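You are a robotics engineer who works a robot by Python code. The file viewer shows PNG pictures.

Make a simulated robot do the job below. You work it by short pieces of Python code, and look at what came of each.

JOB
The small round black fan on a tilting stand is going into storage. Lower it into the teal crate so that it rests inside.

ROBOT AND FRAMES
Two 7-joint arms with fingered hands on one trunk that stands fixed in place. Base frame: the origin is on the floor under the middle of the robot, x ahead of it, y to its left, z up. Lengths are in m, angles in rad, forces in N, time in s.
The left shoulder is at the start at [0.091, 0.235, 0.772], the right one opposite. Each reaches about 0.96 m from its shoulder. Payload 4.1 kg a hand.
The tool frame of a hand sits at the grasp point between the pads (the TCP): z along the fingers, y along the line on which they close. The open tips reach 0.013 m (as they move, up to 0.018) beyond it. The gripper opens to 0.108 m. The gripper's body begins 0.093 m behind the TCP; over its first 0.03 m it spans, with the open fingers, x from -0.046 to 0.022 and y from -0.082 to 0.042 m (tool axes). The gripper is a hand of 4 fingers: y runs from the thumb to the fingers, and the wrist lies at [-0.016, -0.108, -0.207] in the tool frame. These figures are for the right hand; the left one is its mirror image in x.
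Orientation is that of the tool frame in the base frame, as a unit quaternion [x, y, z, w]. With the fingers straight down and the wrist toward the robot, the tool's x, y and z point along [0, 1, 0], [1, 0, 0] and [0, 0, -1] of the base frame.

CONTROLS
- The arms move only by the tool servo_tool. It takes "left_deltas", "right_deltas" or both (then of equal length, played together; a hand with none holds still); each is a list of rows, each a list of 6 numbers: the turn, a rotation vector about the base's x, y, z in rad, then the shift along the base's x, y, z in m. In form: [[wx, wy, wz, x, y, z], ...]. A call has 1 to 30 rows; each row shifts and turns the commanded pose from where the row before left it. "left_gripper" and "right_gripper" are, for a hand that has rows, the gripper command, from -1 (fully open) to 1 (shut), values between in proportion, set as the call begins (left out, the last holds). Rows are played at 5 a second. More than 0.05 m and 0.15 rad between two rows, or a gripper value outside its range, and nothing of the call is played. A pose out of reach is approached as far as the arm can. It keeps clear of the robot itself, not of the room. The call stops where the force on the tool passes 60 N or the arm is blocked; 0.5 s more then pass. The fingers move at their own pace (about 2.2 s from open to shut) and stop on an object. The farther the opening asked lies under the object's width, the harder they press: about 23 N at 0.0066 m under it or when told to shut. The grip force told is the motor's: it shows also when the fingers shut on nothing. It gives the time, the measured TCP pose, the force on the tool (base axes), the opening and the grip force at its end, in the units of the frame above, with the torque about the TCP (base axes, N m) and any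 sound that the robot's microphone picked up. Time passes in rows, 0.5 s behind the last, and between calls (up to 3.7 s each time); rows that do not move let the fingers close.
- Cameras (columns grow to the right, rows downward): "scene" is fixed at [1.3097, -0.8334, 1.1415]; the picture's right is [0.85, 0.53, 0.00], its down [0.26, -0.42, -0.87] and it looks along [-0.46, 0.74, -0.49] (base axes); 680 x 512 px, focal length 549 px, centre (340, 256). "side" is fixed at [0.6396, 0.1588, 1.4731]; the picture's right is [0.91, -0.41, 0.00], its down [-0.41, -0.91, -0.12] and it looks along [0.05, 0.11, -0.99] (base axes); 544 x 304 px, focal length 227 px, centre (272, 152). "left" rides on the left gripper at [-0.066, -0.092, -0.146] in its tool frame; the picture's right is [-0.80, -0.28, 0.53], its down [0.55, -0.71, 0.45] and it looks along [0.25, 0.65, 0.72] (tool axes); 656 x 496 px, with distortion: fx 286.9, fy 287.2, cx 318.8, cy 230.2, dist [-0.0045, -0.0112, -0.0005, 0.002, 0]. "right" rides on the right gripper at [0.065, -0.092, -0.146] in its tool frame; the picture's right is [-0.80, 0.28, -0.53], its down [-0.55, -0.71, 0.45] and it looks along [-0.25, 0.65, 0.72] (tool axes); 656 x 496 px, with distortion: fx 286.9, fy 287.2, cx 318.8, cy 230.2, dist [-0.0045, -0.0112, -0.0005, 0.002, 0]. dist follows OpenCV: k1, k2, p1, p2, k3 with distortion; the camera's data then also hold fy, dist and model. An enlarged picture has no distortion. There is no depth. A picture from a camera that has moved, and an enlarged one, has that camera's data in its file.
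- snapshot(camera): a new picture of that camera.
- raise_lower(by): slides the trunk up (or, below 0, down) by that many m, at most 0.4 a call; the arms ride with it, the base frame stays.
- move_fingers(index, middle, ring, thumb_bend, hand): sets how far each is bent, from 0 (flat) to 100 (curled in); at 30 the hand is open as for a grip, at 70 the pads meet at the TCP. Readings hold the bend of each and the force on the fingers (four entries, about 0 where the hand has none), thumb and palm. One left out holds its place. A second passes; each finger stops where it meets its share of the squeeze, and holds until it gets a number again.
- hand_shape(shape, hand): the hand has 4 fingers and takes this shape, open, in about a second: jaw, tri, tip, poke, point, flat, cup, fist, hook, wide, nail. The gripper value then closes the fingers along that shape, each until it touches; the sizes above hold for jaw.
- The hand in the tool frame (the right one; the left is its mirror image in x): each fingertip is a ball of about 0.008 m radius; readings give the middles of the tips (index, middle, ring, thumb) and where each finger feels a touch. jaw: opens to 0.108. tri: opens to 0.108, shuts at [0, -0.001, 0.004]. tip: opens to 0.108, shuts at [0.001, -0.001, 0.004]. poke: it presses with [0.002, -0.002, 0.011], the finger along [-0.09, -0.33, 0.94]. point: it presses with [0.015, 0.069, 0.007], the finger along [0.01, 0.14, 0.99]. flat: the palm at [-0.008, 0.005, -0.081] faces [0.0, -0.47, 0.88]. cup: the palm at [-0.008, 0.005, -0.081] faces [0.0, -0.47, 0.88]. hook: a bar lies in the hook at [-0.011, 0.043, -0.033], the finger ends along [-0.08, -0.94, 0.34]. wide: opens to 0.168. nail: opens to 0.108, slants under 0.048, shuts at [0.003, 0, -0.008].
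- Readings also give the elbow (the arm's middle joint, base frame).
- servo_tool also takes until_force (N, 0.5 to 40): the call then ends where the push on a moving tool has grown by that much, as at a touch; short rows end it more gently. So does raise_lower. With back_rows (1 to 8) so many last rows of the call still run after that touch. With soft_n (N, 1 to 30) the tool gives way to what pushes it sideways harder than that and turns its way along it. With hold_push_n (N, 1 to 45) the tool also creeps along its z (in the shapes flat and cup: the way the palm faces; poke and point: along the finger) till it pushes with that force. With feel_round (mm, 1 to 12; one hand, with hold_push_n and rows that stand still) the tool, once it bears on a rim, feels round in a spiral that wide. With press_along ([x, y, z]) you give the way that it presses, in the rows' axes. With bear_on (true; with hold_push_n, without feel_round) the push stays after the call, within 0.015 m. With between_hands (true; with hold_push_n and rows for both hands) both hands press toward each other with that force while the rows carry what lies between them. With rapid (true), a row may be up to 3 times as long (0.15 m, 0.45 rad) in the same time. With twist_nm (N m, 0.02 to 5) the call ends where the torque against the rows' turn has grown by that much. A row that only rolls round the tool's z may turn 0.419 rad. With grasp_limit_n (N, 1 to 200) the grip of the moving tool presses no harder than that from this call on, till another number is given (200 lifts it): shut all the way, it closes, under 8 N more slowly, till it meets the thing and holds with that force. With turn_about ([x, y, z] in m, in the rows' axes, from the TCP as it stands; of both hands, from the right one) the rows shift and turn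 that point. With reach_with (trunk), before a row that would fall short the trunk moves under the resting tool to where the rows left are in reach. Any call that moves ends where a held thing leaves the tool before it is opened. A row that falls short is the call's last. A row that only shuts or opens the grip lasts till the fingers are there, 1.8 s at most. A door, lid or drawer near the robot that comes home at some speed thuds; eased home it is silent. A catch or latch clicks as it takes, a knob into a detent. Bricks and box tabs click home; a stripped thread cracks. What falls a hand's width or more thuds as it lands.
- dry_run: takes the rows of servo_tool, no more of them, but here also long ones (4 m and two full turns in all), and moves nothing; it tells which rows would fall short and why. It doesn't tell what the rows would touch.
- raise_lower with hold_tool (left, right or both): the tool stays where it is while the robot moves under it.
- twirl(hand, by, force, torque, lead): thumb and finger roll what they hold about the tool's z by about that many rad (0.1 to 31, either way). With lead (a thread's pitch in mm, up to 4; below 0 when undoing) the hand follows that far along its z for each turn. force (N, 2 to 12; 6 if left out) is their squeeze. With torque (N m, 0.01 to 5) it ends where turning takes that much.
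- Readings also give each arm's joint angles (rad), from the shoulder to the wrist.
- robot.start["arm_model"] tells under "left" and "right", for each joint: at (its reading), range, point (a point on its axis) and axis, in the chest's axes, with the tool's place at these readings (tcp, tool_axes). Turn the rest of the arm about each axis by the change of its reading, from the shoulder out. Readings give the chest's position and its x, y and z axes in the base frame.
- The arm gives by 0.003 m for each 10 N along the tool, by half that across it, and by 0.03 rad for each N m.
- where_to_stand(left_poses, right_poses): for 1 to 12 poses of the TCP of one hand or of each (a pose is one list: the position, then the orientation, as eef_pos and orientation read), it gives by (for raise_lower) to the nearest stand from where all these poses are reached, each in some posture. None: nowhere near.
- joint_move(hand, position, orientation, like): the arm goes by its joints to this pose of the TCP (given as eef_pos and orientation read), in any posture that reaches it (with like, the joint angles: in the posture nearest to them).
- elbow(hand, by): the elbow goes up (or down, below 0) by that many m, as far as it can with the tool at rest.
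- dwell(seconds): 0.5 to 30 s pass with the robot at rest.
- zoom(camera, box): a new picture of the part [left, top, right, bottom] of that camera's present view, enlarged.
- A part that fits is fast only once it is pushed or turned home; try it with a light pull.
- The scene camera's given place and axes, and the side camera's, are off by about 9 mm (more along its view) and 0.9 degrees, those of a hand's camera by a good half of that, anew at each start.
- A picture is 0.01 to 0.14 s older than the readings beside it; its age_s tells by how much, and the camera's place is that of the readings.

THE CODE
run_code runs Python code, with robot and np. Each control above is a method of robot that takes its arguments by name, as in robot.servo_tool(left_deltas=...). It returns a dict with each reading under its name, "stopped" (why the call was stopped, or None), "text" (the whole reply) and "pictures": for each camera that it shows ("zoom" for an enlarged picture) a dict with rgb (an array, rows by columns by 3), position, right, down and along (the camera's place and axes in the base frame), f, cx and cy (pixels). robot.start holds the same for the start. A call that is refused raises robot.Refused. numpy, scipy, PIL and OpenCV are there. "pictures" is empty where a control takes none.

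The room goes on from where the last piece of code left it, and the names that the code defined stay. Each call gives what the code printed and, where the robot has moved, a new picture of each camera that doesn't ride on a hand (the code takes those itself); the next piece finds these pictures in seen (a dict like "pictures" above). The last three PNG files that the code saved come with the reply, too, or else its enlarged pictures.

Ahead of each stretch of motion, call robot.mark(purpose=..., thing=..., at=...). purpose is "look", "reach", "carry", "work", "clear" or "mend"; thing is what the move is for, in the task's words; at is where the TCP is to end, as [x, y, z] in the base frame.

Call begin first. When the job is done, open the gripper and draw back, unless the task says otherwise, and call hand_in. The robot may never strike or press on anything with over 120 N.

Request:
begin()

```text
The code runs in /workdir/runs/start0.
t: 0.0
left_eef_pos: [0.5729, 0.353, 0.8782]
left_orientation: [0.707, 0.708, 0.001, 0.001]
left_contact_force: [-0.6, 0.5, -0.4]
left_moment: [0.05, 0.01, 0.02]
left_opening: 0.1079
left_gripper_force: 0.0
left_shape: jaw
left_bend: [30.0, 30.0, 30.0, 30.0]
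left_finger forces: [0.1, 0.0, 0.1, 0.0, 0.1, 0.0]
left_fingertips: [[-0.0088, 0.0609, 0.0039], [0.0103, 0.0616, 0.0038], [0.0283, 0.0623, -0.0002], [0.0069, -0.0612, 0.0013]]
left_joint angles: [1.272, 1.187, -0.274, 1.97, 1.377, -2.018, 0.864]
left_elbow: [0.3368, 0.528, 0.812]
right_eef_pos: [0.5957, -0.0778, 0.8328]
right_orientation: [0.707, 0.707, 0.0, 0.001]
right_contact_force: [-0.8, 0.0, 0.1]
right_moment: [0.0, 0.02, 0.0]
right_opening: 0.1078
right_gripper_force: 0.1
right_shape: jaw
right_bend: [30.0, 30.0, 30.0, 30.0]
right_finger forces: [0.0, 0.1, 0.1, 0.0, 0.0, 0.1]
right_fingertips: [[0.0094, 0.0605, 0.0035], [-0.01, 0.0617, 0.0042], [-0.0275, 0.0617, -0.0001], [-0.0072, -0.0617, 0.0019]]
right_joint angles: [1.857, 0.977, -1.115, 1.623, -1.696, 1.602, -2.086]
right_elbow: [0.3893, -0.4103, 0.9445]
trunk travel left (down, up): [-0.265, 0.675]
chest position: [-0.0032, 0.0087, 0.7599]
chest axes: [[1.0, 0.0005, 0.0058], [-0.0004, 0.9999, -0.0107], [-0.0058, 0.0107, 0.9999]]
at 0 s; pictures: scene, side
```

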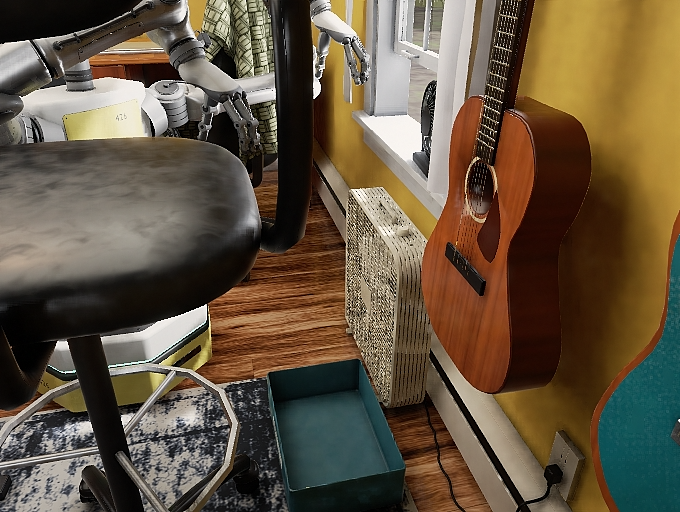

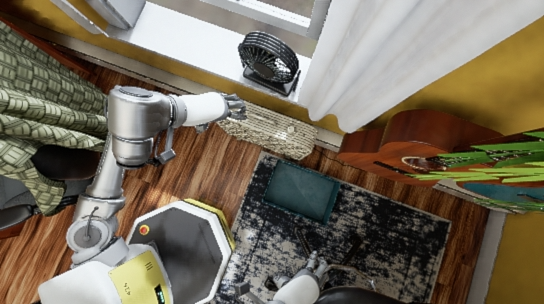

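```python
from PIL import Image
import numpy as np
def save(p,name):
    Image.fromarray(np.asarray(p['rgb']).astype('uint8')).save(name)
print(robot.start.keys())
print({k:{kk:vv for kk,vv in v.items() if kk!='rgb'} for k,v in robot.start['pictures'].items()})
z1=robot.zoom(camera='side',box=[210,10,330,110])['pictures']['zoom']; save(z1,'z1.png')
z2=robot.zoom(camera='scene',box=[350,50,490,210])['pictures']['zoom']; save(z2,'z2.png')
l0=robot.snapshot(camera='left')['pictures']['left']; save(l0,'l0.png')
print({kk:vv for kk,vv in l0.items() if kk!='rgb'})
print(robot.start['arm_model'])
```

```text
dict_keys(['stopped', 'text', 't', 'left_eef_pos', 'left_orientation', 'left_contact_force', 'left_moment', 'left_opening', 'left_gripper_force', 'left_shape', 'left_bend', 'left_finger forces', 'left_fingertips', 'left_joint angles', 'left_elbow', 'right_eef_pos', 'right_orientation', 'right_contact_force', 'right_moment', 'right_opening', 'right_gripper_force', 'right_shape', 'right_bend', 'right_finger forces', 'right_fingertips', 'right_joint angles', 'right_elbow', 'trunk travel left (down, up)', 'chest position', 'chest axes', 'pictures', 'arm_model'])
{'scene': {'position': array([ 1.3097, -0.8334,  1.1415]), 'right': array([0.8487, 0.5289, 0.    ]), 'down': array([ 0.2588, -0.4153, -0.8721]), 'along': array([-0.4612,  0.7401, -0.4894]), 'f': 549.2, 'cx': 340.0, 'cy': 256.0, 'age_s': 0.055}, 'right': {'position': array([ 0.5041, -0.0128,  0.9788]), 'right': array([ 0.2817, -0.7976,  0.5334]), 'down': array([-0.7052, -0.549 , -0.4486]), 'along': array([ 0.6507, -0.2498, -0.7171]), 'f': 286.9, 'cx': 318.8, 'cy': 230.2, 'fy': 287.2, 'dist': array([-0.0045, -0.0112, -0.0005,  0.002 ,  0.    ]), 'model': 'radial', 'age_s': 0.031}, 'left': {'position': array([0.4803, 0.2866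, 1.0245]), 'right': array([-0.2798, -0.7986, -0.5328]), 'down': array([-0.707 ,  0.5469, -0.4483]), 'along': array([ 0.6495,  0.2513, -0.7177]), 'f': 286.9, 'cx': 318.8, 'cy': 230.2, 'fy': 287.2, 'dist': array([-0.0045, -0.0112, -0.0005,  0.002 ,  0.    ]), 'model': 'radial', 'age_s': 0.022}, 'side': {'position': array([0.6396, 0.1588, 1.4731]), 'right': array([ 0.9114, -0.4115,  0.    ]), 'down': array([-0.4087, -0.9052, -0.1166]), 'along': array([ 0.048 ,  0.1062, -0.9932]), 'f': 227.1, 'cx': 272.0, 'cy': 152.0, 'age_s': 0.086}}
{'position': array([0.4803, 0.2866, 1.0245]), 'right': array([-0.2798, -0.7986, -0.5328]), 'down': array([-0.707 ,  0.5469, -0.4483]), 'along': array([ 0.6495,  0.2513, -0.7177]), 'f': 286.9, 'cx': 318.8, 'cy': 230.2, 'fy': 287.2, 'dist': array([-0.0045, -0.0112, -0.0005,  0.002 ,  0.    ]), 'model': 'radial', 'age_s': 0.022}
{'left': {'at': [1.27182, 1.1863, -0.27437, 1.9703, 1.37672, -2.01743, 0.86464], 'range': [[-1.15192, 2.96706], [-0.40143, 2.56563], [-2.56563, 2.56563], [0.03491, 2.51327], [-2.86234, 2.86234], [-2.00713, 2.00713], [-3.00197, 3.00197]], 'point': [[0.0744, 0.1575, 0.0001], [0.0953, 0.2264, 0.0154], [0.1647, 0.3177, 0.0218], [0.3422, 0.5172, 0.0609], [0.3884, 0.461, 0.1437], [0.4765, 0.3453, 0.3267], [0.5092, 0.3463, 0.2824]], 'axis': [[-0.0018, -0.9521, -0.3057], [0.2998, -0.2922, 0.9082], [-0.6046, -0.7945, -0.056], [0.6291, -0.4332, -0.6455], [-0.2149, 0.7011, -0.6799], [-0.6117, -0.6393, -0.4659], [-0.5938, -0.018, 0.8044]], 'slides': [False, False, False, False, False, False, False], 'tcp': [0.5827, 0.3337, 0.1183], 'tool_axes': [[-0.0007, 0.9998, 0.0219], [1.0, 0.0009, -0.01], [-0.01, 0.0218, -0.9997]]}, 'right': {'at': [1.85668, 0.97686, -1.11439, 1.62333, -1.69681, 1.60204, -2.08514], 'range': [[-1.15192, 2.96706],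 [-0.40143, 2.56563], [-2.56563, 2.56563], [0.03491, 2.51327], [-2.86234, 2.86234], [-2.00713, 2.00713], [-3.00197, 3.00197]], 'point': [[0.0744, -0.1738, -0.0034], [0.0954, -0.2394, 0.0224], [0.1816, -0.3011, 0.0666], [0.3958, -0.4189, 0.181], [0.4599, -0.3432, 0.2291], [0.4989, -0.1166, 0.2711], [0.5316, -0.1157, 0.2269]], 'axis': [[0.0017, -0.9585, 0.2853], [0.2767, -0.2737, -0.9212], [0.7501, -0.5377, 0.3851], [-0.5131, -0.1058, 0.8518], [0.3772, 0.8636, 0.3345], [-0.7004, 0.5023, -0.5071], [0.5939, 0.0161, -0.8044]], 'slides': [False, False, False, False, False, False, False], 'tcp': [0.6051, -0.0962, 0.0634], 'tool_axes': [[0.0002, 0.9998, 0.0201], [1.0, 0.0, -0.0099], [-0.0099, 0.0201, -0.9998]]}}
at 0 s; pictures: z1.png, z2.png, l0.png
```

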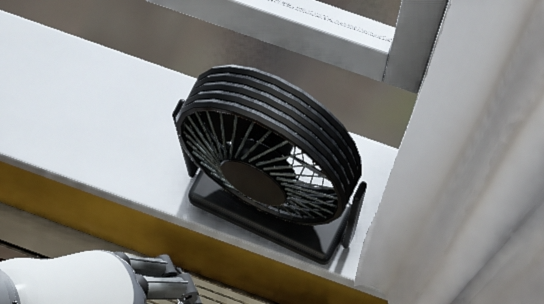

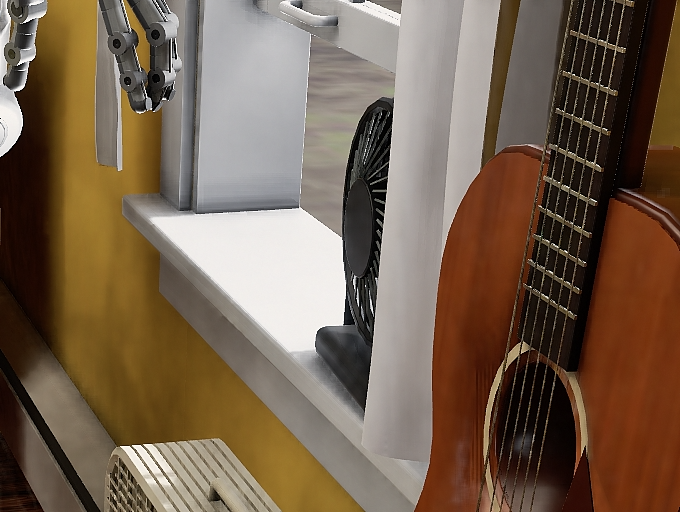

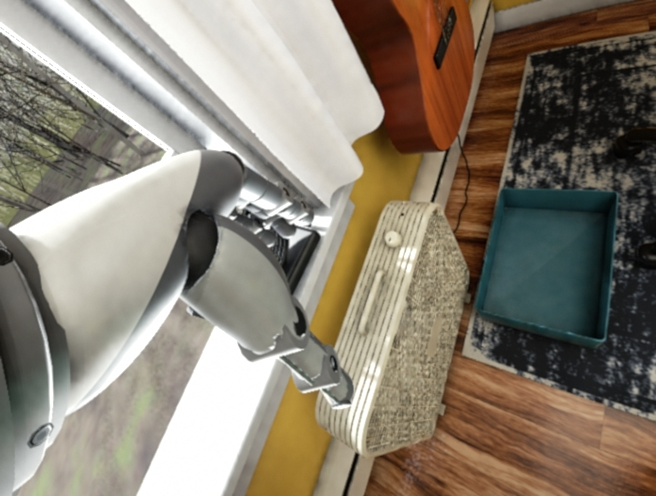

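```python
r0=robot.snapshot(camera='right')['pictures']['right']; save(r0,'r0.png')
z3=robot.zoom(camera='side',box=[180,0,400,230])['pictures']['zoom']; save(z3,'z3.png')
z4=robot.zoom(camera='scene',box=[220,320,460,512])['pictures']['zoom']; save(z4,'z4.png')
for z in (z1,z2,z3,z4): print(z['rgb'].shape,{kk:vv for kk,vv in z.items() if kk!='rgb'})
```

```text
(304, 544, 3) {'position': array([0.6396, 0.1588, 1.4731]), 'right': array([ 0.9114, -0.4115,  0.    ]), 'down': array([-0.4087, -0.9052, -0.1166]), 'along': array([ 0.048 ,  0.1062, -0.9932]), 'f': 690.5, 'cx': 278.1, 'cy': 431.7, 'age_s': 0.086}
(512, 680, 3) {'position': array([ 1.3097, -0.8334,  1.1415]), 'right': array([0.8487, 0.5289, 0.    ]), 'down': array([ 0.2588, -0.4153, -0.8721]), 'along': array([-0.4612,  0.7401, -0.4894]), 'f': 1757.5, 'cx': 84.0, 'cy': 659.2, 'age_s': 0.055}
(304, 544, 3) {'position': array([0.6396, 0.1588, 1.4731]), 'right': array([ 0.9114, -0.4115,  0.    ]), 'down': array([-0.4087, -0.9052, -0.1166]), 'along': array([ 0.048 ,  0.1062, -0.9932]), 'f': 300.2, 'cx': 248.2, 'cy': 200.9, 'age_s': 0.086}
(512, 680, 3) {'position': array([ 1.3097, -0.8334,  1.1415]), 'right': array([0.8487, 0.5289, 0.    ]), 'down': array([ 0.2588, -0.4153, -0.8721]), 'along': array([-0.4612,  0.7401, -0.4894]), 'f': 1464.6, 'cx': 340.0, 'cy': -170.7, 'age_s': 0.055}
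at 0 s; pictures: r0.png, z3.png, z4.png
```

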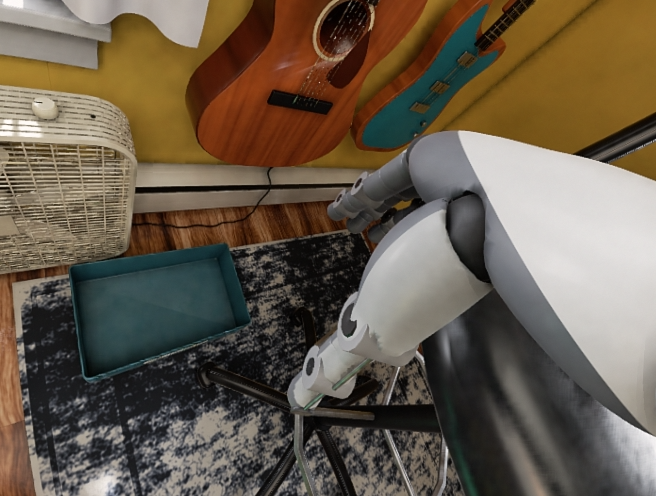

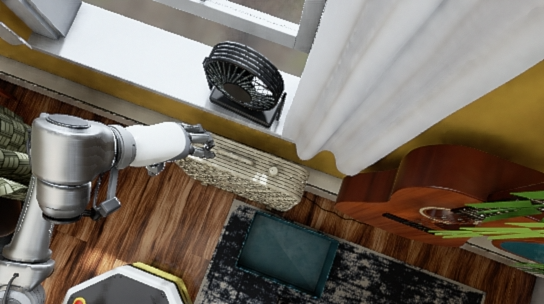

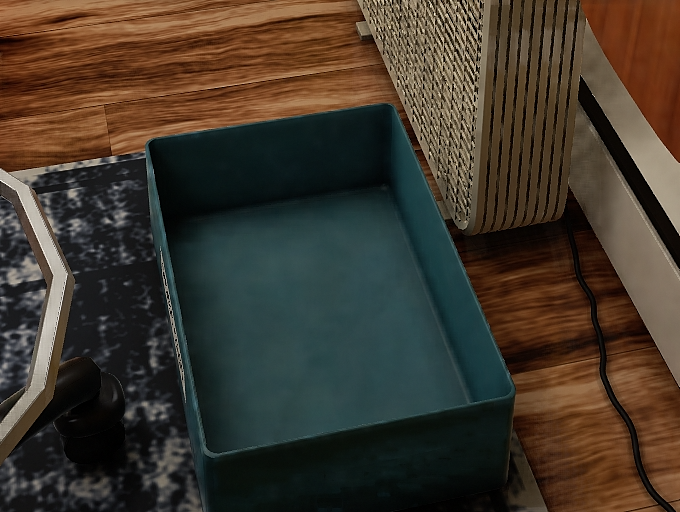

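```python
import cv2
from scipy.spatial.transform import Rotation as R
np.set_printoptions(precision=4,suppress=True)
S=robot.start['pictures']
def ray(p,u,v):
    if 'dist' in p and p.get('dist') is not None:
        K=np.array([[p['f'],0,p['cx']],[0,p.get('fy',p['f']),p['cy']],[0,0,1]])
        x,y=cv2.undistortPoints(np.array([[[u,v]]],float),K,np.array(p['dist'],float))[0,0]
    else:
        x,y=(u-p['cx'])/p['f'],(v-p['cy'])/p['f']
    d=x*np.array(p['right'])+y*np.array(p['down'])+np.array(p['along'])
    return np.array(p['position']),d/np.linalg.norm(d)
def onz(p,u,v,z):
    o,d=ray(p,u,v); return o+d*(z-o[2])/d[2]
def tri(*obs):
    A=np.zeros((3,3));b=np.zeros(3);rs=[ray(*o) for o in obs]
    for o,d in rs:
        M=np.eye(3)-np.outer(d,d);A+=M;b+=M@o
    X=np.linalg.solve(A,b)
    return X,np.array([np.linalg.norm(np.cross(X-o,d)) for o,d in rs])
def proj(p,X):
    X=np.atleast_2d(X)-np.array(p['position'])
    c=np.stack([X@np.array(p['right']),X@np.array(p['down']),X@np.array(p['along'])],1)
    if 'dist' in p and p.get('dist') is not None:
        K=np.array([[p['f'],0,p['cx']],[0,p.get('fy',p['f']),p['cy']],[0,0,1]])
        return cv2.projectPoints(c,np.zeros(3),np.zeros(3),K,np.array(p['dist'],float))[0][:,0]
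    return np.stack([p['cx']+p['f']*c[:,0]/c[:,2],p['cy']+p['f']*c[:,1]/c[:,2]],1)
# crate rim corners
print('near-left(x-,y+)',tri((z4,391,104),(l0,476,314),(r0,69,266),(z3,254,211)))
print('near-right(x-,y-)',tri((z4,147,141),(l0,604,343),(r0,85,381),(z3,236,266)))
print('far-right',tri((z4,207,456),(l0,619,192),(r0,250,323),(z3,321,297)))
print('far-left',tri((z4,515,394),(l0,500,188),(r0,226,243),(z3,339,241)))
print('floor near-left',tri((z4,387,186),(r0,79,282)))
print('hub',tri((z1,251,181),(z2,359,226)))
print('base front-left',tri((z1,189,198),(z2,317,340)))
print('top',tri((z1,285,97),(z2,386,99)))
print('sill corner',tri((z2,124,198),(z3,12,42)))
za=robot.zoom(camera='side',box=[225,20,315,110])['pictures']['zoom']; save(za,'za.png')
zb=robot.zoom(camera='scene',box=[360,0,480,200])['pictures']['zoom']; save(zb,'zb.png')
zc=robot.zoom(camera='left',box=[180,130,380,340])['pictures']['zoom']; save(zc,'zc.png')
```

```text
near-left(x-,y+) (array([0.7116, 0.2551, 0.1077]), array([0.0132, 0.0104, 0.0103, 0.0036]))
near-right(x-,y-) (array([0.529 , 0.0625, 0.108 ]), array([0.0127, 0.0108, 0.0012, 0.0068]))
far-right (array([ 0.8125, -0.2167,  0.1163]), array([0.0121, 0.0056, 0.0013, 0.0093]))
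far-left (array([ 0.9988, -0.0272,  0.1208]), array([0.0147, 0.0125, 0.0025, 0.0015]))
floor near-left (array([0.7162, 0.2326, 0.0107]), array([0.009, 0.009]))
hub (array([0.7544, 0.4962, 0.7511]), array([0.0082, 0.0082]))
base front-left (array([0.693 , 0.5686, 0.6219]), array([0.0093, 0.0093]))
top (array([0.7841, 0.4945, 0.8632]), array([0.0239, 0.0239]))
sill corner (array([0.2039, 1.0341, 0.5764]), array([0.0002, 0.0002]))
at 0 s; pictures: za.png, zb.png, zc.png
```

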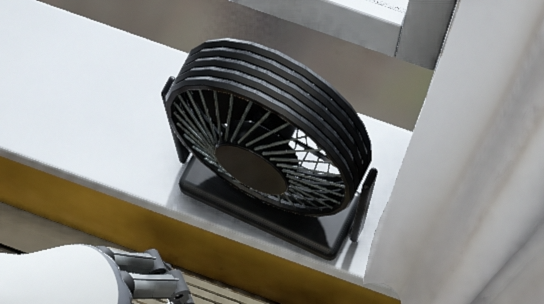

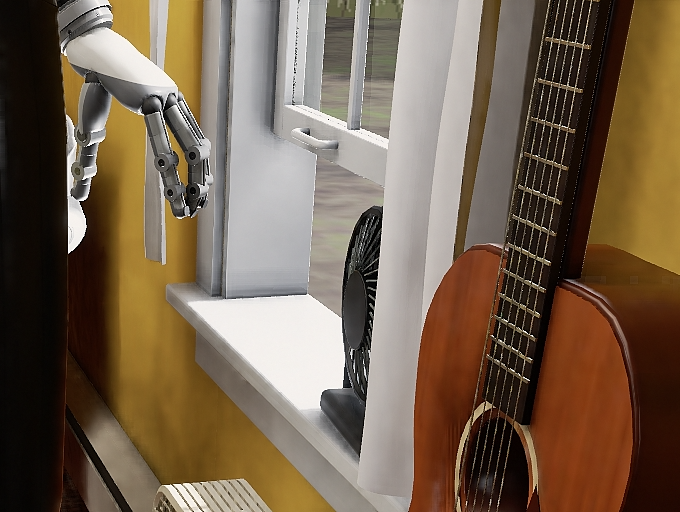

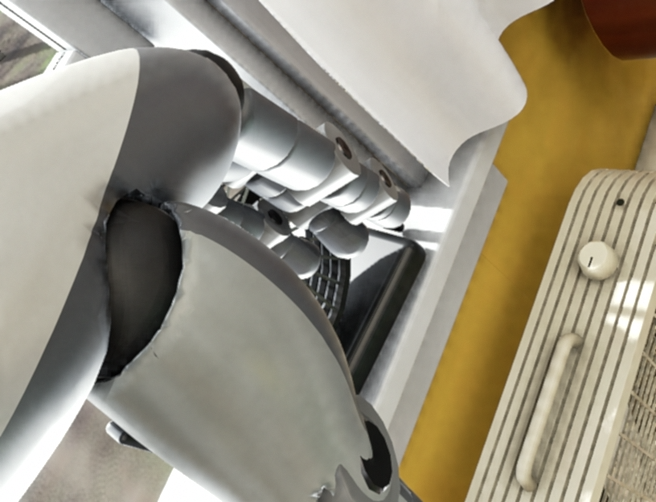

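```python
def zm(cam,box,name):
    p=robot.zoom(camera=cam,box=box)['pictures']['zoom']; save(p,name); return p
s_cr=zm('side',[250,140,360,230],'s_cr.png')
l_cr=zm('left',[440,170,650,370],'l_cr.png')
r_cr=zm('right',[0,220,270,400],'r_cr.png')
```

```text
at 0 s; pictures: s_cr.png, l_cr.png, r_cr.png
```

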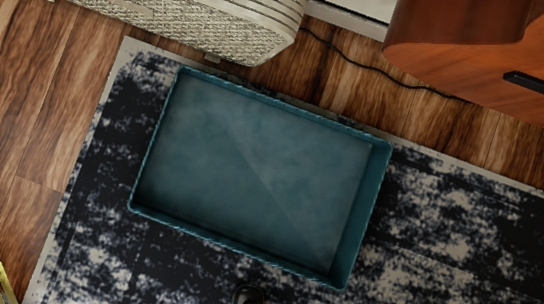

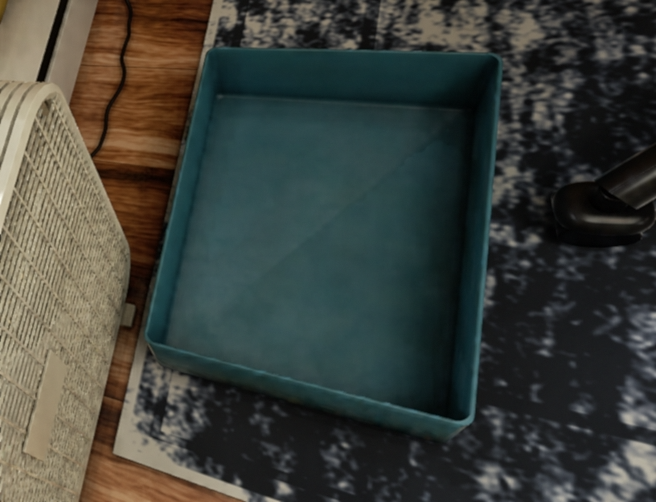

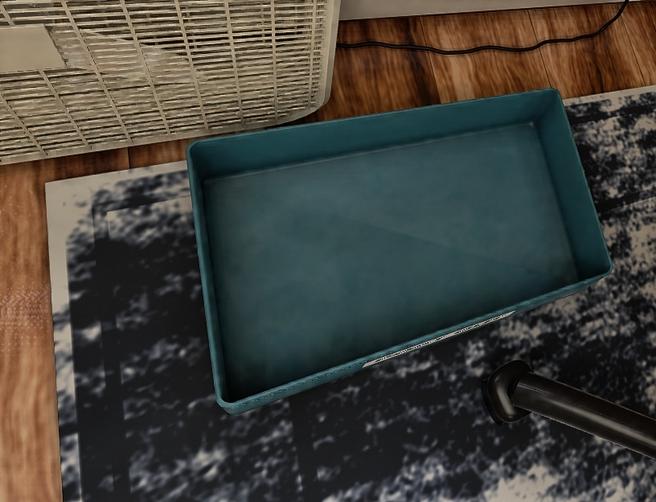

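```python
s_bf=zm('side',[205,85,335,165],'s_bf.png')
c_bf=zm('scene',[335,170,455,260],'c_bf.png')
r_bf=zm('right',[0,0,220,165],'r_bf.png')
```

```text
at 0 s; pictures: s_bf.png, c_bf.png, r_bf.png
```

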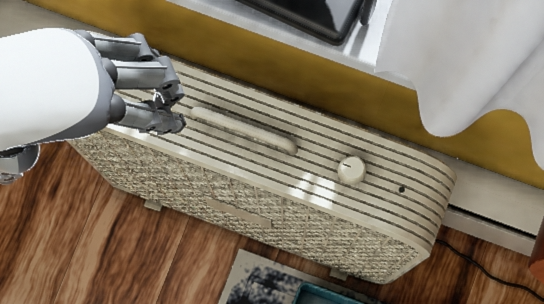

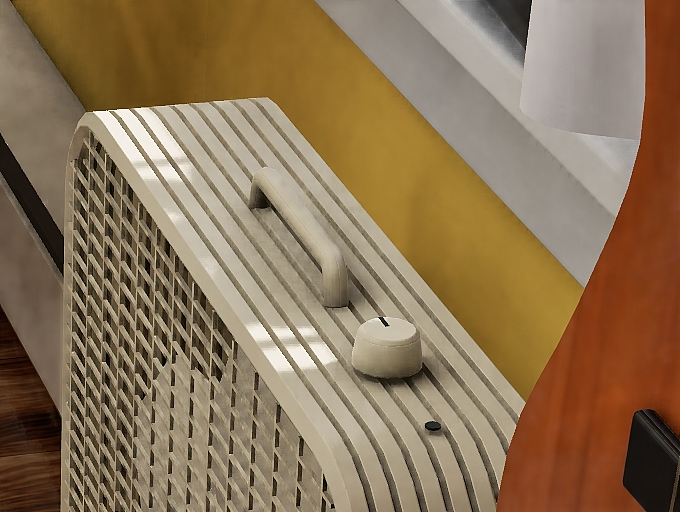

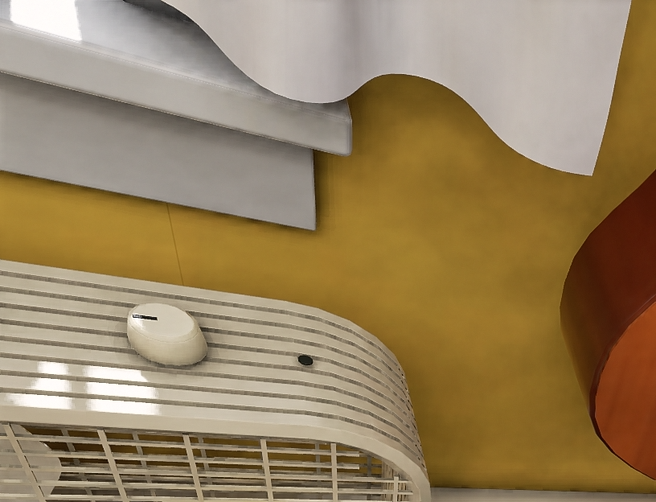

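```python
s_sa=zm('side',[200,0,340,78],'s_sa.png')
c_lh=zm('scene',[310,10,430,100],'c_lh.png')
l_bf=zm('left',[290,170,490,340],'l_bf.png')
```

```text
at 0 s; pictures: s_sa.png, c_lh.png, l_bf.png
```

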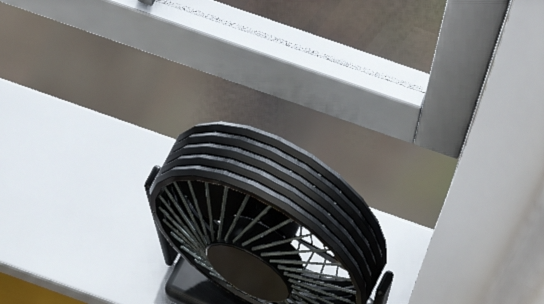

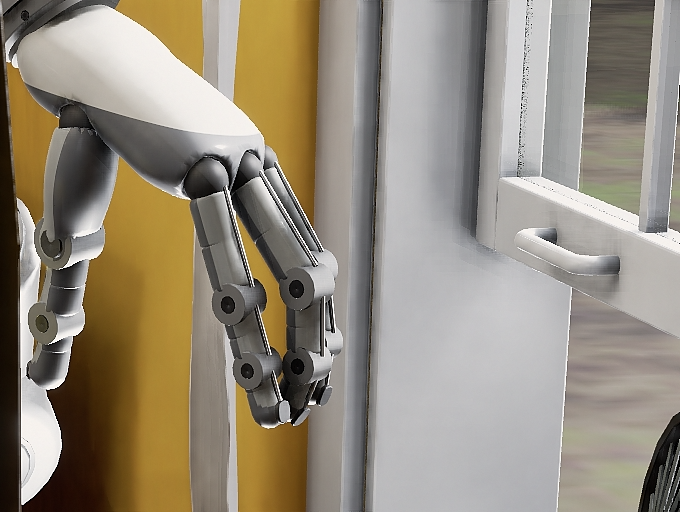

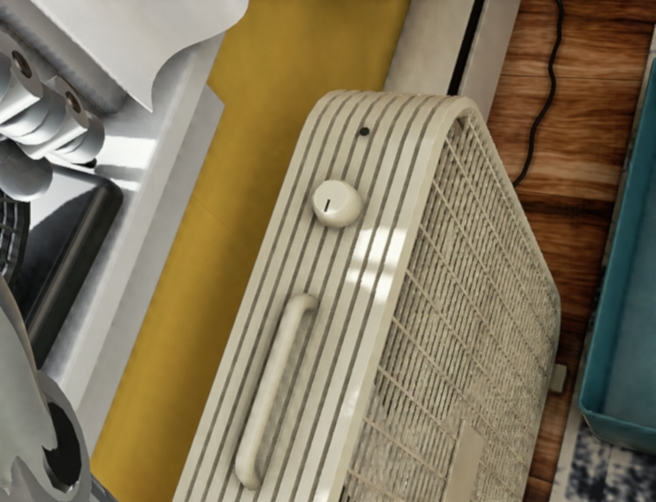

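```python
from scipy.optimize import least_squares
st=robot.start
Rl=R.from_quat(st['left_orientation']); Pl=np.array(st['left_eef_pos'])
tips=Pl+Rl.apply(np.array(st['left_fingertips']))
pts={
'led':[('side',s_bf,402,189),('scene',c_bf,433,426),('right',r_bf,305,360),('left',l_bf,364,131)],
'mark':[('side',s_bf,347,165),('scene',c_bf,383,322),('right',r_bf,145,318),('left',l_bf,327,205)],
'A':[('side',s_cr,180,68),('left',l_cr,148,340),('right',r_cr,189,146),('scene',z4,391,105)],
'B':[('side',s_cr,129,208),('left',l_cr,470,423),('right',r_cr,222,405),('scene',z4,148,141)],
'C':[('side',s_cr,344,289),('left',l_cr,498,56),('right',r_cr,611,272),('scene',z4,208,455)],
'D':[('side',s_cr,391,143),('left',l_cr,208,50),('right',r_cr,557,90),('scene',z4,514,394)],
'rug':[('side',s_cr,126,36),('left',l_cr,113,454),('right',r_cr,46,183)],
'hub':[('side',za,251,171),('scene',z2,359,226)],
'thumb':[('scene',c_lh,47,372)],
'index':[('scene',c_lh,268,412)],
}
known={'thumb':tips[3],'index':tips[0]}
cams=['side','scene','left','right']
def corr(p,c):
    q=dict(p); r=R.from_rotvec(c[:3])
    q['position']=np.array(p['position'])+c[3:]
    for k in('right','down','along'): q[k]=r.apply(np.array(p[k]))
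    return q
names=list(pts)
X0=np.array([known[n] if n in known else tri(*[o[1:] for o in pts[n]])[0] for n in names])
def res(x):
    C=x[:24].reshape(4,6);X=x[24:].reshape(-1,3);r=[]
    for i,c in enumerate(cams):
        s=1 if i<2 else .55
        r+=list(C[i,:3]/(np.radians(.9)/1.5*s))+list(C[i,3:]/(.007*s))
    for j,n in enumerate(names):
        for c,p,u,v in pts[n]:
            r+=list((proj(corr(p,C[cams.index(c)]),X[j])[0]-[u,v])/(2.0 if n not in known else 6))
        if n in known: r+=list((X[j]-known[n])/.002)
        if n=='rug': r.append((X[j,2]-0.004)/.004)
    zs=[X[names.index(k),2] for k in 'ABCD']; r+=list((np.array(zs)-np.mean(zs))/.001)
    return np.array(r)
sol=least_squares(res,np.r_[np.zeros(24),X0.ravel()])
CC=dict(zip(cams,sol.x[:24].reshape(4,6)));XX=dict(zip(names,sol.x[24:].reshape(-1,3)))
print(sol.cost);print(CC)
av=np.array([1,-1,0])/2**.5; nv=np.array([1,1,0])/2**.5
def W(X): X=np.array(X); return np.stack([X@av,X@nv,X[...,2]],-1)
for n in names: print(n,XX[n],W(XX[n]))
```

```text
5.3878562055638834
{'side': array([ 0.0016,  0.0007, -0.0034, -0.0034,  0.0015,  0.0019]), 'scene': array([ 0.0106, -0.0003, -0.0044,  0.0006,  0.0008,  0.0036]), 'left': array([-0.0072,  0.0032, -0.0015, -0.0017, -0.0018,  0.0018]), 'right': array([ 0.003 ,  0.0006,  0.002 ,  0.0016,  0.0004, -0.0048])}
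led [0.8368 0.2744 0.5227] [0.3977 0.7857 0.5227]
mark [0.789  0.3211 0.5411] [0.3309 0.785  0.5411]
A [0.7136 0.2482 0.1312] [0.3291 0.6801 0.1312]
B [0.5311 0.0645 0.1314] [0.3299 0.4212 0.1314]
C [ 0.8072 -0.2102  0.1312] [0.7193 0.4221 0.1312]
D [ 0.9916 -0.0247  0.1314] [0.7186 0.6837 0.1314]
rug [0.6491 0.3566 0.0043] [0.2069 0.7111 0.0043]
hub [0.757  0.4924 0.7679] [0.1871 0.8835 0.7679]
thumb [0.5117 0.3598 0.8767] [0.1074 0.6163 0.8767]
index [0.634  0.3445 0.8748] [0.2047 0.6919 0.8748]
at 0 s; pictures: none, as the robot has not moved
```

```python
def up(p,name,k=2):
    im=Image.fromarray(p['rgb'].astype('uint8')); im=im.resize((im.width*k,im.height*k),Image.BICUBIC)
    a=np.asarray(im).astype(float)/255; a=a**0.6
    Image.fromarray((a*255).astype('uint8')).save(name)
sf=robot.zoom(camera='side',box=[230,25,310,100])['pictures']['zoom']; up(sf,'sf.png')
cf=robot.zoom(camera='scene',box=[385,72,465,182])['pictures']['zoom']; up(cf,'cf.png')
sf=corr(sf,CC['side']); cf=corr(cf,CC['scene'])
```

```text
at 0 s; pictures: sf.png, cf.png
```

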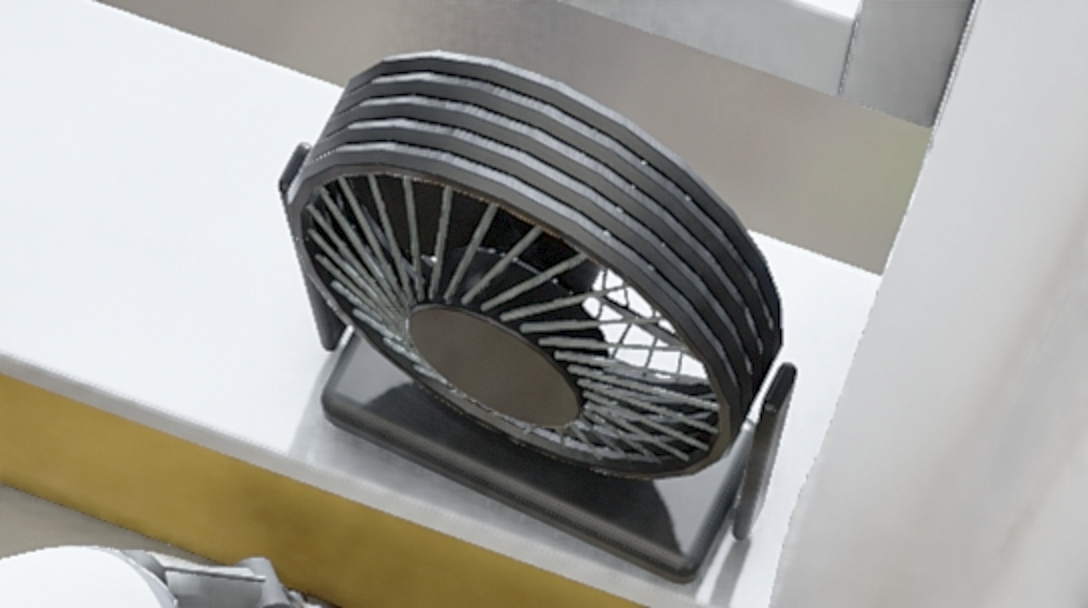

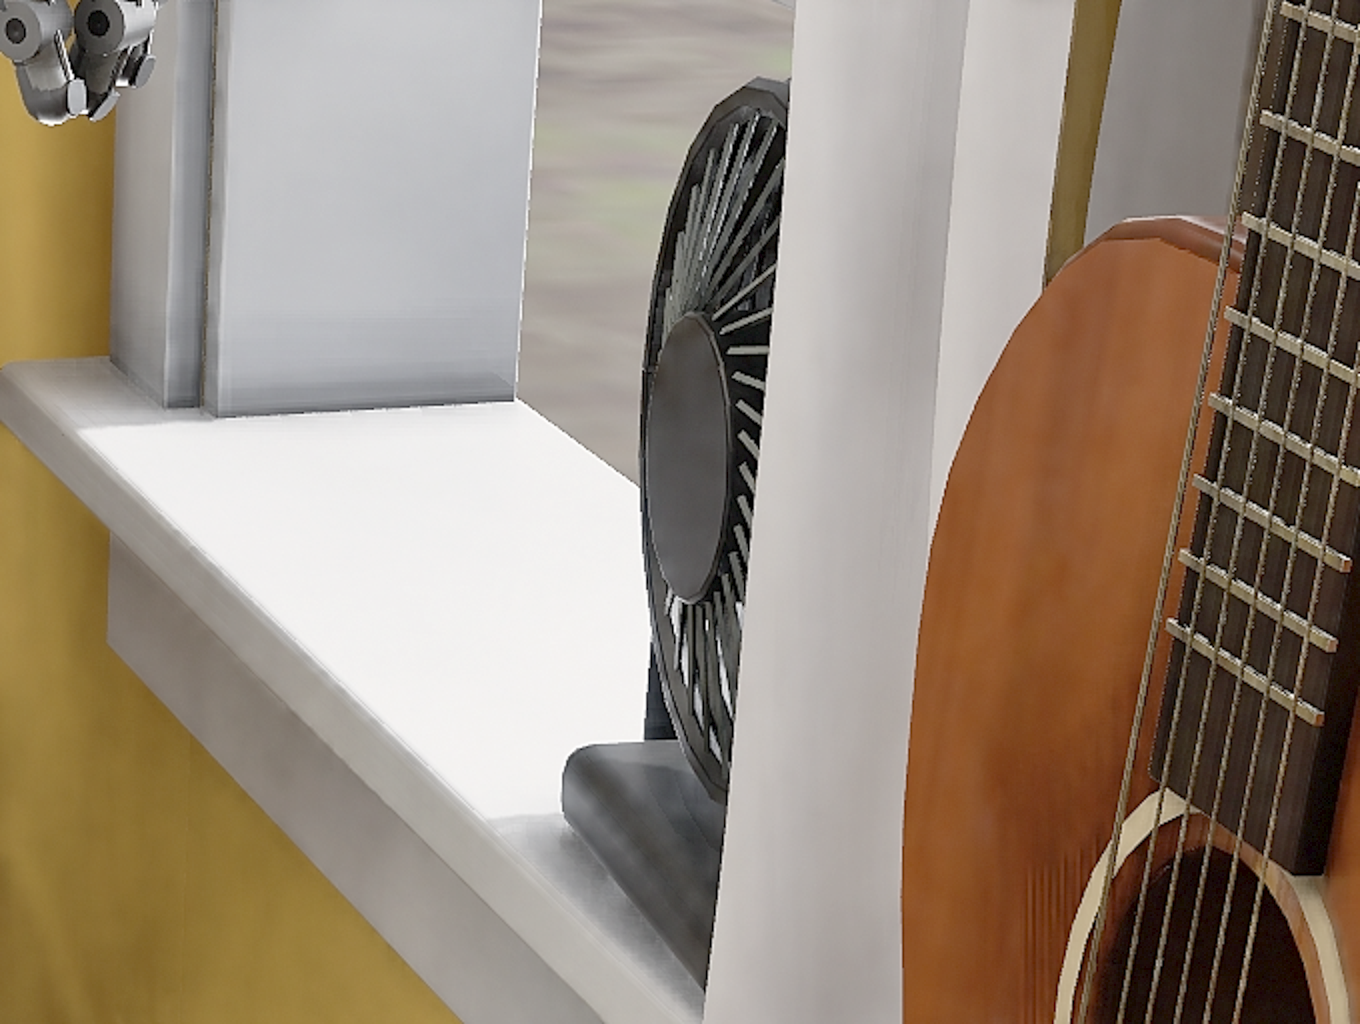

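```python
def Wi(a,n,z): return a*av+n*nv+np.array([0,0,z])
th=np.linspace(0,2*np.pi,721)
def frame(x):
    yaw,tilt=x[3],x[4]
    r=R.from_rotvec([0,0,yaw])*R.from_rotvec(av*tilt)
    return Wi(*x[:3]),r.apply(av),r.apply(nv),r.apply([0,0,1.])
def circ(x,off,rad):
    c,e1,e2,e3=frame(x)
    return c+off*e2+rad*(np.outer(np.cos(th),e1)+np.outer(np.sin(th),e3))
front_s=np.array([(289,215),(305,185),(335,166),(400,162),(500,190),(600,247),(680,322),(725,400),(725,445),(700,470),(650,479),(580,466),(400,375),(320,290)])/2
back_s=np.array([(350,82),(385,58),(440,50),(500,62),(570,92),(640,130),(700,178),(745,228),(772,280),(781,320)])/2
hub_s=np.array([(409,325),(425,305),(470,311),(530,342),(575,390),(578,418),(550,427),(500,411),(440,372)])/2
front_c=np.array([(750,86),(715,112),(685,160),(660,235),(645,340),(640,450),(645,580),(660,680),(690,765),(715,795)])/2
hub_c=np.array([(693,314),(665,350),(648,440),(655,540),(690,602),(718,550),(729,450),(720,350)])/2
def dist(P,uv): return np.linalg.norm(P[None]-uv[:,None],axis=2).min(1)
def rs(x):
    F=circ(x,0,x[5]);B=circ(x,x[6],x[5]);H=circ(x,-x[7],x[8])
    return np.r_[dist(proj(sf,F),front_s),dist(proj(sf,B),back_s),dist(proj(sf,H),hub_s),dist(proj(cf,F),front_c),dist(proj(cf,H),hub_c)]
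so=least_squares(rs,[0.187,0.9,0.768,0,0,0.11,0.07,0.015,0.04],diff_step=None,x_scale=.01,jac=lambda x:np.array([(rs(x+e*5e-4)-rs(x-e*5e-4))/1e-3 for e in np.eye(9)]).T)
fx=so.x;print(fx,np.abs(so.fun).mean(),np.degrees(fx[3:5]))
def overlay(p,curves,name,k=2):
    im=np.asarray(Image.fromarray(p['rgb'].astype('uint8')).resize((p['rgb'].shape[1]*k,p['rgb'].shape[0]*k),Image.BICUBIC)).copy()
    for c in curves:
        cv2.polylines(im,[np.round(proj(p,c)*k).astype(np.int32)],False,(255,0,0),1)
    Image.fromarray(im).save(name)
cs=[circ(fx,0,fx[5]),circ(fx,fx[6],fx[5]),circ(fx,-fx[7],fx[8])]
overlay(sf,cs,'o1.png');overlay(cf,cs,'o2.png')
lb=corr(l_bf,CC['left'])
print('base FL',W(tri((sf,324/2,405/2),(cf,565/2,790/2))[0]))
print('base FR',W(tri((sf,688/2,575/2),(lb,116,194))[0]),tri((sf,688/2,575/2),(lb,116,194))[1])
```

```text
[ 0.1873  0.8998  0.7665 -0.079  -0.0098  0.0986  0.0471  0.0155  0.0387] 0.9182249054953648 [-4.5244 -0.5623]
base FL [0.0898 0.8946 0.6382]
base FR [0.2812 0.8814 0.6314] [0. 0.]
at 0 s; pictures: o1.png, o2.png
```

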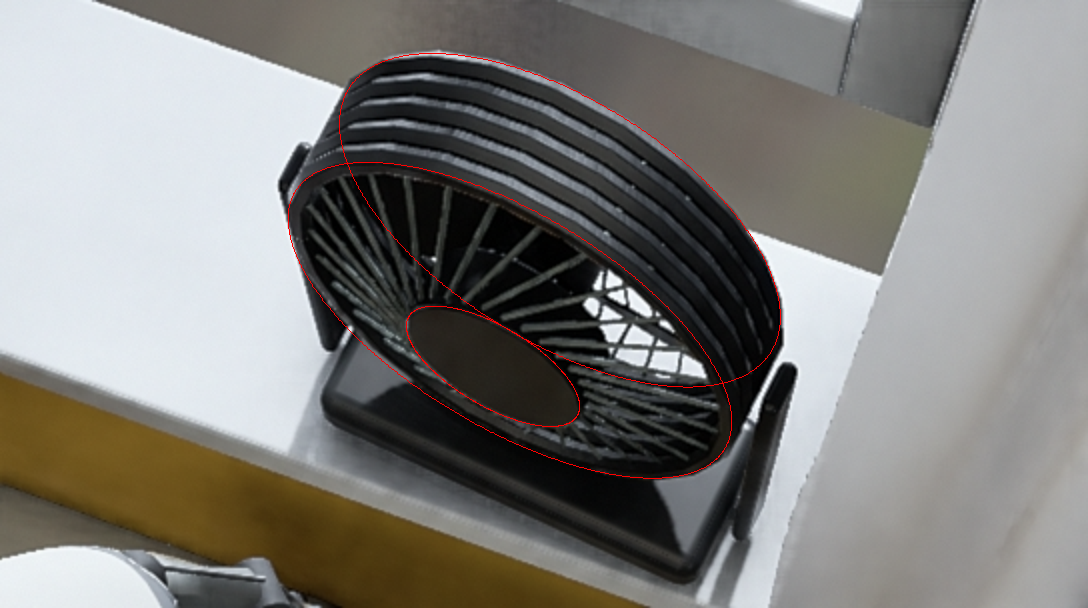

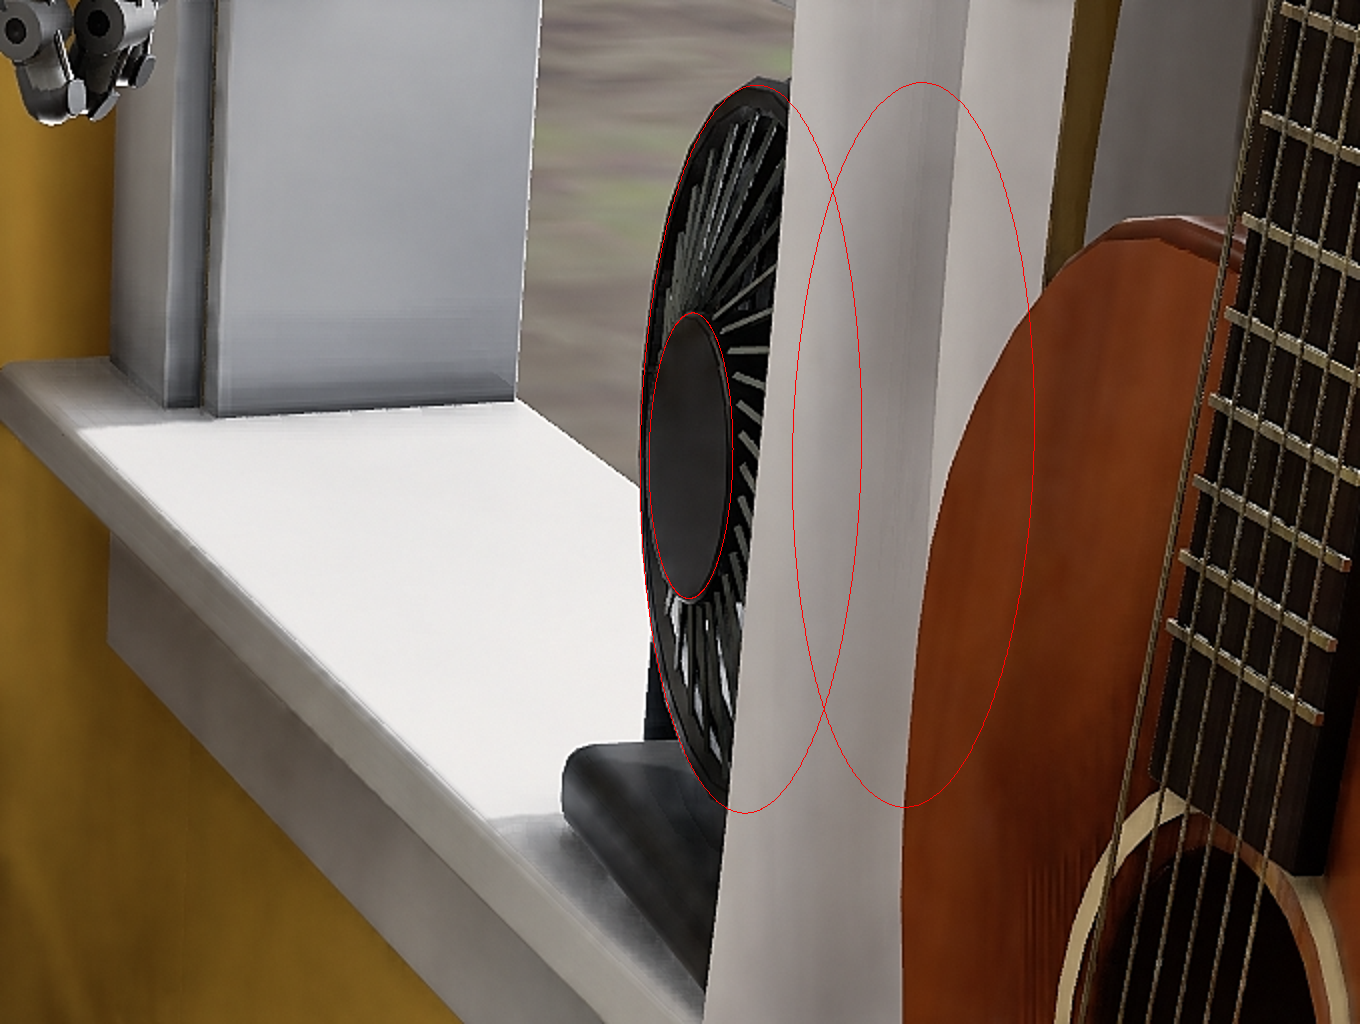

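```python
def line_nz(*obs):
    A=[];b=[]
    for p,u,v in obs:
        o,d=ray(p,u,v);o=W(o)[1:];d=W(d)[1:];d/=np.linalg.norm(d);m=np.array([-d[1],d[0]]);A.append(m);b.append(m@o)
    return np.linalg.lstsq(np.array(A),np.array(b),rcond=None)[0]
ssa=corr(s_sa,CC['side']);clh=corr(c_lh,CC['scene'])
print('sash bottom front',line_nz((ssa,10,3),(ssa,415,143),(clh,497,250),(clh,678,336)))
print('sash top front',line_nz((ssa,110,1),(ssa,418,106),(clh,498,180),(clh,678,257)))
print('sill front top',line_nz((sf,0,352/2),(sf,650/2,592/2),(cf,80/2,428/2),(cf,490/2,820/2)))
print('sill back',line_nz((sf,100/2,2/2),(sf,870/2,272/2),(cf,520/2,400/2),(cf,638/2,486/2)))
def onn(p,u,v,n):
    o,d=ray(p,u,v);return W(o+d*(n-o@nv)/(d@nv))
n_s=line_nz((ssa,10,3),(ssa,415,143),(clh,497,250),(clh,678,336))[0]
print('handle',onn(clh,530,232,n_s-.02),onn(clh,615,265,n_s),'sash right',onn(ssa,415,143,n_s),'left',onn(clh,497,250,n_s))
sc=corr(S['scene'],CC['scene']);sd=corr(S['side'],CC['side']);L0=corr(l0,CC['left']);R0=corr(r0,CC['right'])
sbf=corr(s_bf,CC['side']);rbf=corr(r_bf,CC['right']);cbf=corr(c_bf,CC['scene'])
print('curtain bottom bulge1',W(tri((sbf,440,136),(rbf,315,102),(L0,357,174))[0]))
print('curtain edge bottom',W(tri((sbf,376,72),(lb,152,110))[0]),tri((sbf,376,72),(lb,152,110))[1])
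print('curtain edge on n=.85', [onn(sd,u,v,.85) for u,v in [(298,103),(313,55),(331,0)]])
print('guitar bridge end',W(tri((sc,449,248),(R0,271,97),(L0,440,60))[0]),W(tri((sc,482,289),(R0,330,107),(L0,452,12))[0]))
print('guitar left bulge',onn(R0,186,95,.74),onn(sd,339,155,.74))
print('chair wheel',W(tri((corr(l_cr,CC['left']),590,215),(corr(r_cr,CC['right']),505,392),(corr(z4,CC['scene']),92,405))[0]))
print('box fan top', onn(sbf,430,250,.73), onn(sbf,75,140,.73))
a=robot.zoom(camera='side',box=[200,200,440,304])['pictures']['zoom'];save(a,'a.png')
b=robot.zoom(camera='side',box=[40,60,280,304])['pictures']['zoom'];save(b,'b.png')
```

```text
sash bottom front [0.9909 0.8463]
sash top front [0.9923 0.8844]
sill front top [0.8704 0.6266]
sill back [1.0634 0.6182]
handle [-0.2609  0.9709  0.8729] [-0.1757  0.9909  0.8674] sash right [0.2858 0.9909 0.8464] left [-0.3743  0.9909  0.8457]
curtain bottom bulge1 [0.4057 0.8215 0.6608]
curtain edge bottom [0.327  0.853  0.6631] [0. 0.]
curtain edge on n=.85 [array([0.3282, 0.85  , 0.6832]), array([0.3255, 0.85  , 1.0008]), array([0.3254, 0.85  , 1.1564])]
guitar bridge end [0.6655 0.7509 0.656 ] [0.8108 0.7544 0.6565]
guitar left bulge [0.5137 0.74   0.6375] [0.5465 0.74   0.5989]
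chair wheel [0.5828 0.3358 0.0529]
box fan top [0.4494 0.73   0.5328] [-0.0084  0.73    0.39  ]
at 0 s; pictures: a.png, b.png
```

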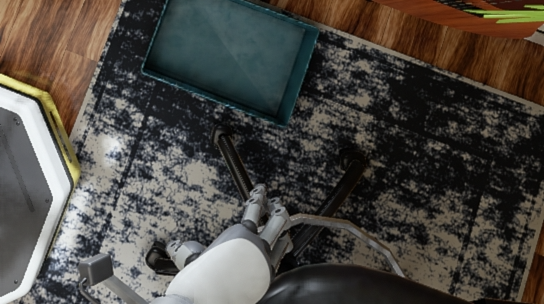

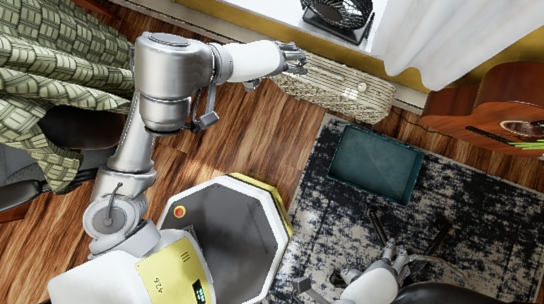

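```python
from scipy.interpolate import CubicSpline, PchipInterpolator
from scipy.spatial.transform import Slerp
def Rt(yaw,phi):
    yaw=np.radians(yaw);phi=np.radians(phi)
    h=np.array([np.cos(yaw),np.sin(yaw),0]);u=np.array([0,0,1.])
    y=h*np.cos(phi)+u*np.sin(phi);z=h*np.sin(phi)-u*np.cos(phi)
    return R.from_matrix(np.c_[np.cross(y,z),y,z])
def rows_of(P,Q):
    return [list((Q[i+1]*Q[i].inv()).as_rotvec())+list(P[i+1]-P[i]) for i in range(len(P)-1)]
c,e1,e2,e3=frame(fx)
mid=c+e2*fx[6]/2; top=mid+e3*fx[5]
print('top',top,W(top))
Rg=Rt(40.5,10); G=top+np.array([0,0,-0.028])
PRE=G-Rg.apply([0,0,0.075])
for nm,P,Q in [('A',[Pl,PRE,G,G+[0,0,.03],Wi(.19,.62,.86),Wi(.3,.56,.5),Wi(.48,.55,.40),Wi(.48,.55,.222)],[Rl,Rg,Rg,Rg,Rg,Rg,Rg,Rg]),
               ('B',[Pl,PRE,G,G+[0,0,.03],Wi(.19,.62,.86),Wi(.3,.56,.5),Wi(.48,.55,.40),Wi(.48,.55,.222)],[Rl,Rg,Rg,Rg,Rg,Rt(25,10),Rt(25,10),Rt(25,10)])]:
    print(nm,robot.dry_run(left_deltas=rows_of(P,Q))['text'])
print(robot.where_to_stand(left_poses=[list(G)+list(Rg.as_quat()),list(Wi(.5,.55,.222))+list(Rg.as_quat())])['text'])
print('base corners',[ (onz(sd,u,v,.25),W(onz(sd,u,v,.25))) for u,v in [(183,202),(217,216),(230,253),(214,296)]])
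print('base corner tri',tri((sd,231,253),(sc,207,322)))
for z in (.6,.7,.8): print('seat',z,[onz(sd,u,v,z) for u,v in [(318,298),(350,288),(400,294)]],[onz(sc,u,v,z) for u,v in [(100,140),(200,140),(245,170)]])
```

```text
top [0.7874 0.5197 0.8649] [0.1893 0.9242 0.8649]
A every row is in reach
left fingertips at the last pose, as now bent (base frame): [[0.781, 0.08, 0.227], [0.769, 0.096, 0.228], [0.757, 0.109, 0.232], [0.679, 0.014, 0.208]]
B every row is in reach
left fingertips at the last pose, as now bent (base frame): [[0.788, 0.065, 0.227], [0.781, 0.083, 0.228], [0.772, 0.099, 0.232], [0.672, 0.029, 0.208]]
by: None
base corners [(array([0.1554, 0.2458, 0.25  ]), array([-0.0639,  0.2837,  0.25  ])), (array([0.2913, 0.1046, 0.25  ]), array([0.132 , 0.2799, 0.25  ])), (array([ 0.28  , -0.0948,  0.25  ]), array([0.265, 0.131, 0.25 ])), (array([ 0.1244, -0.2523,  0.25  ]), array([ 0.2663, -0.0905,  0.25  ]))]
base corner tri (array([ 0.3579, -0.0463,  0.323 ]), array([0.0594, 0.0594]))
seat 0.6 [array([ 0.6093, -0.2959,  0.6   ]), array([ 0.7295, -0.3134,  0.6   ]), array([ 0.8846, -0.4063,  0.6   ])] [array([-0.3013,  0.268 ,  0.6   ]), array([-0.0235,  0.4468,  0.6   ]), array([0.2917, 0.3041, 0.6   ])]
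seat 0.7 [array([ 0.6124, -0.2438,  0.7   ]), array([ 0.7189, -0.2592,  0.7   ]), array([ 0.8562, -0.3415,  0.7   ])] [array([-0.0056,  0.0661,  0.7   ]), array([0.2212, 0.2121, 0.7   ]), array([0.4786, 0.0955, 0.7   ])]
seat 0.8 [array([ 0.6154, -0.1916,  0.8   ]), array([ 0.7082, -0.2051,  0.8   ]), array([ 0.8278, -0.2768,  0.8   ])] [array([ 0.29  , -0.1358,  0.8   ]), array([ 0.4658, -0.0226,  0.8   ]), array([ 0.6654, -0.113 ,  0.8   ])]
at 0 s; pictures: scene, side
```

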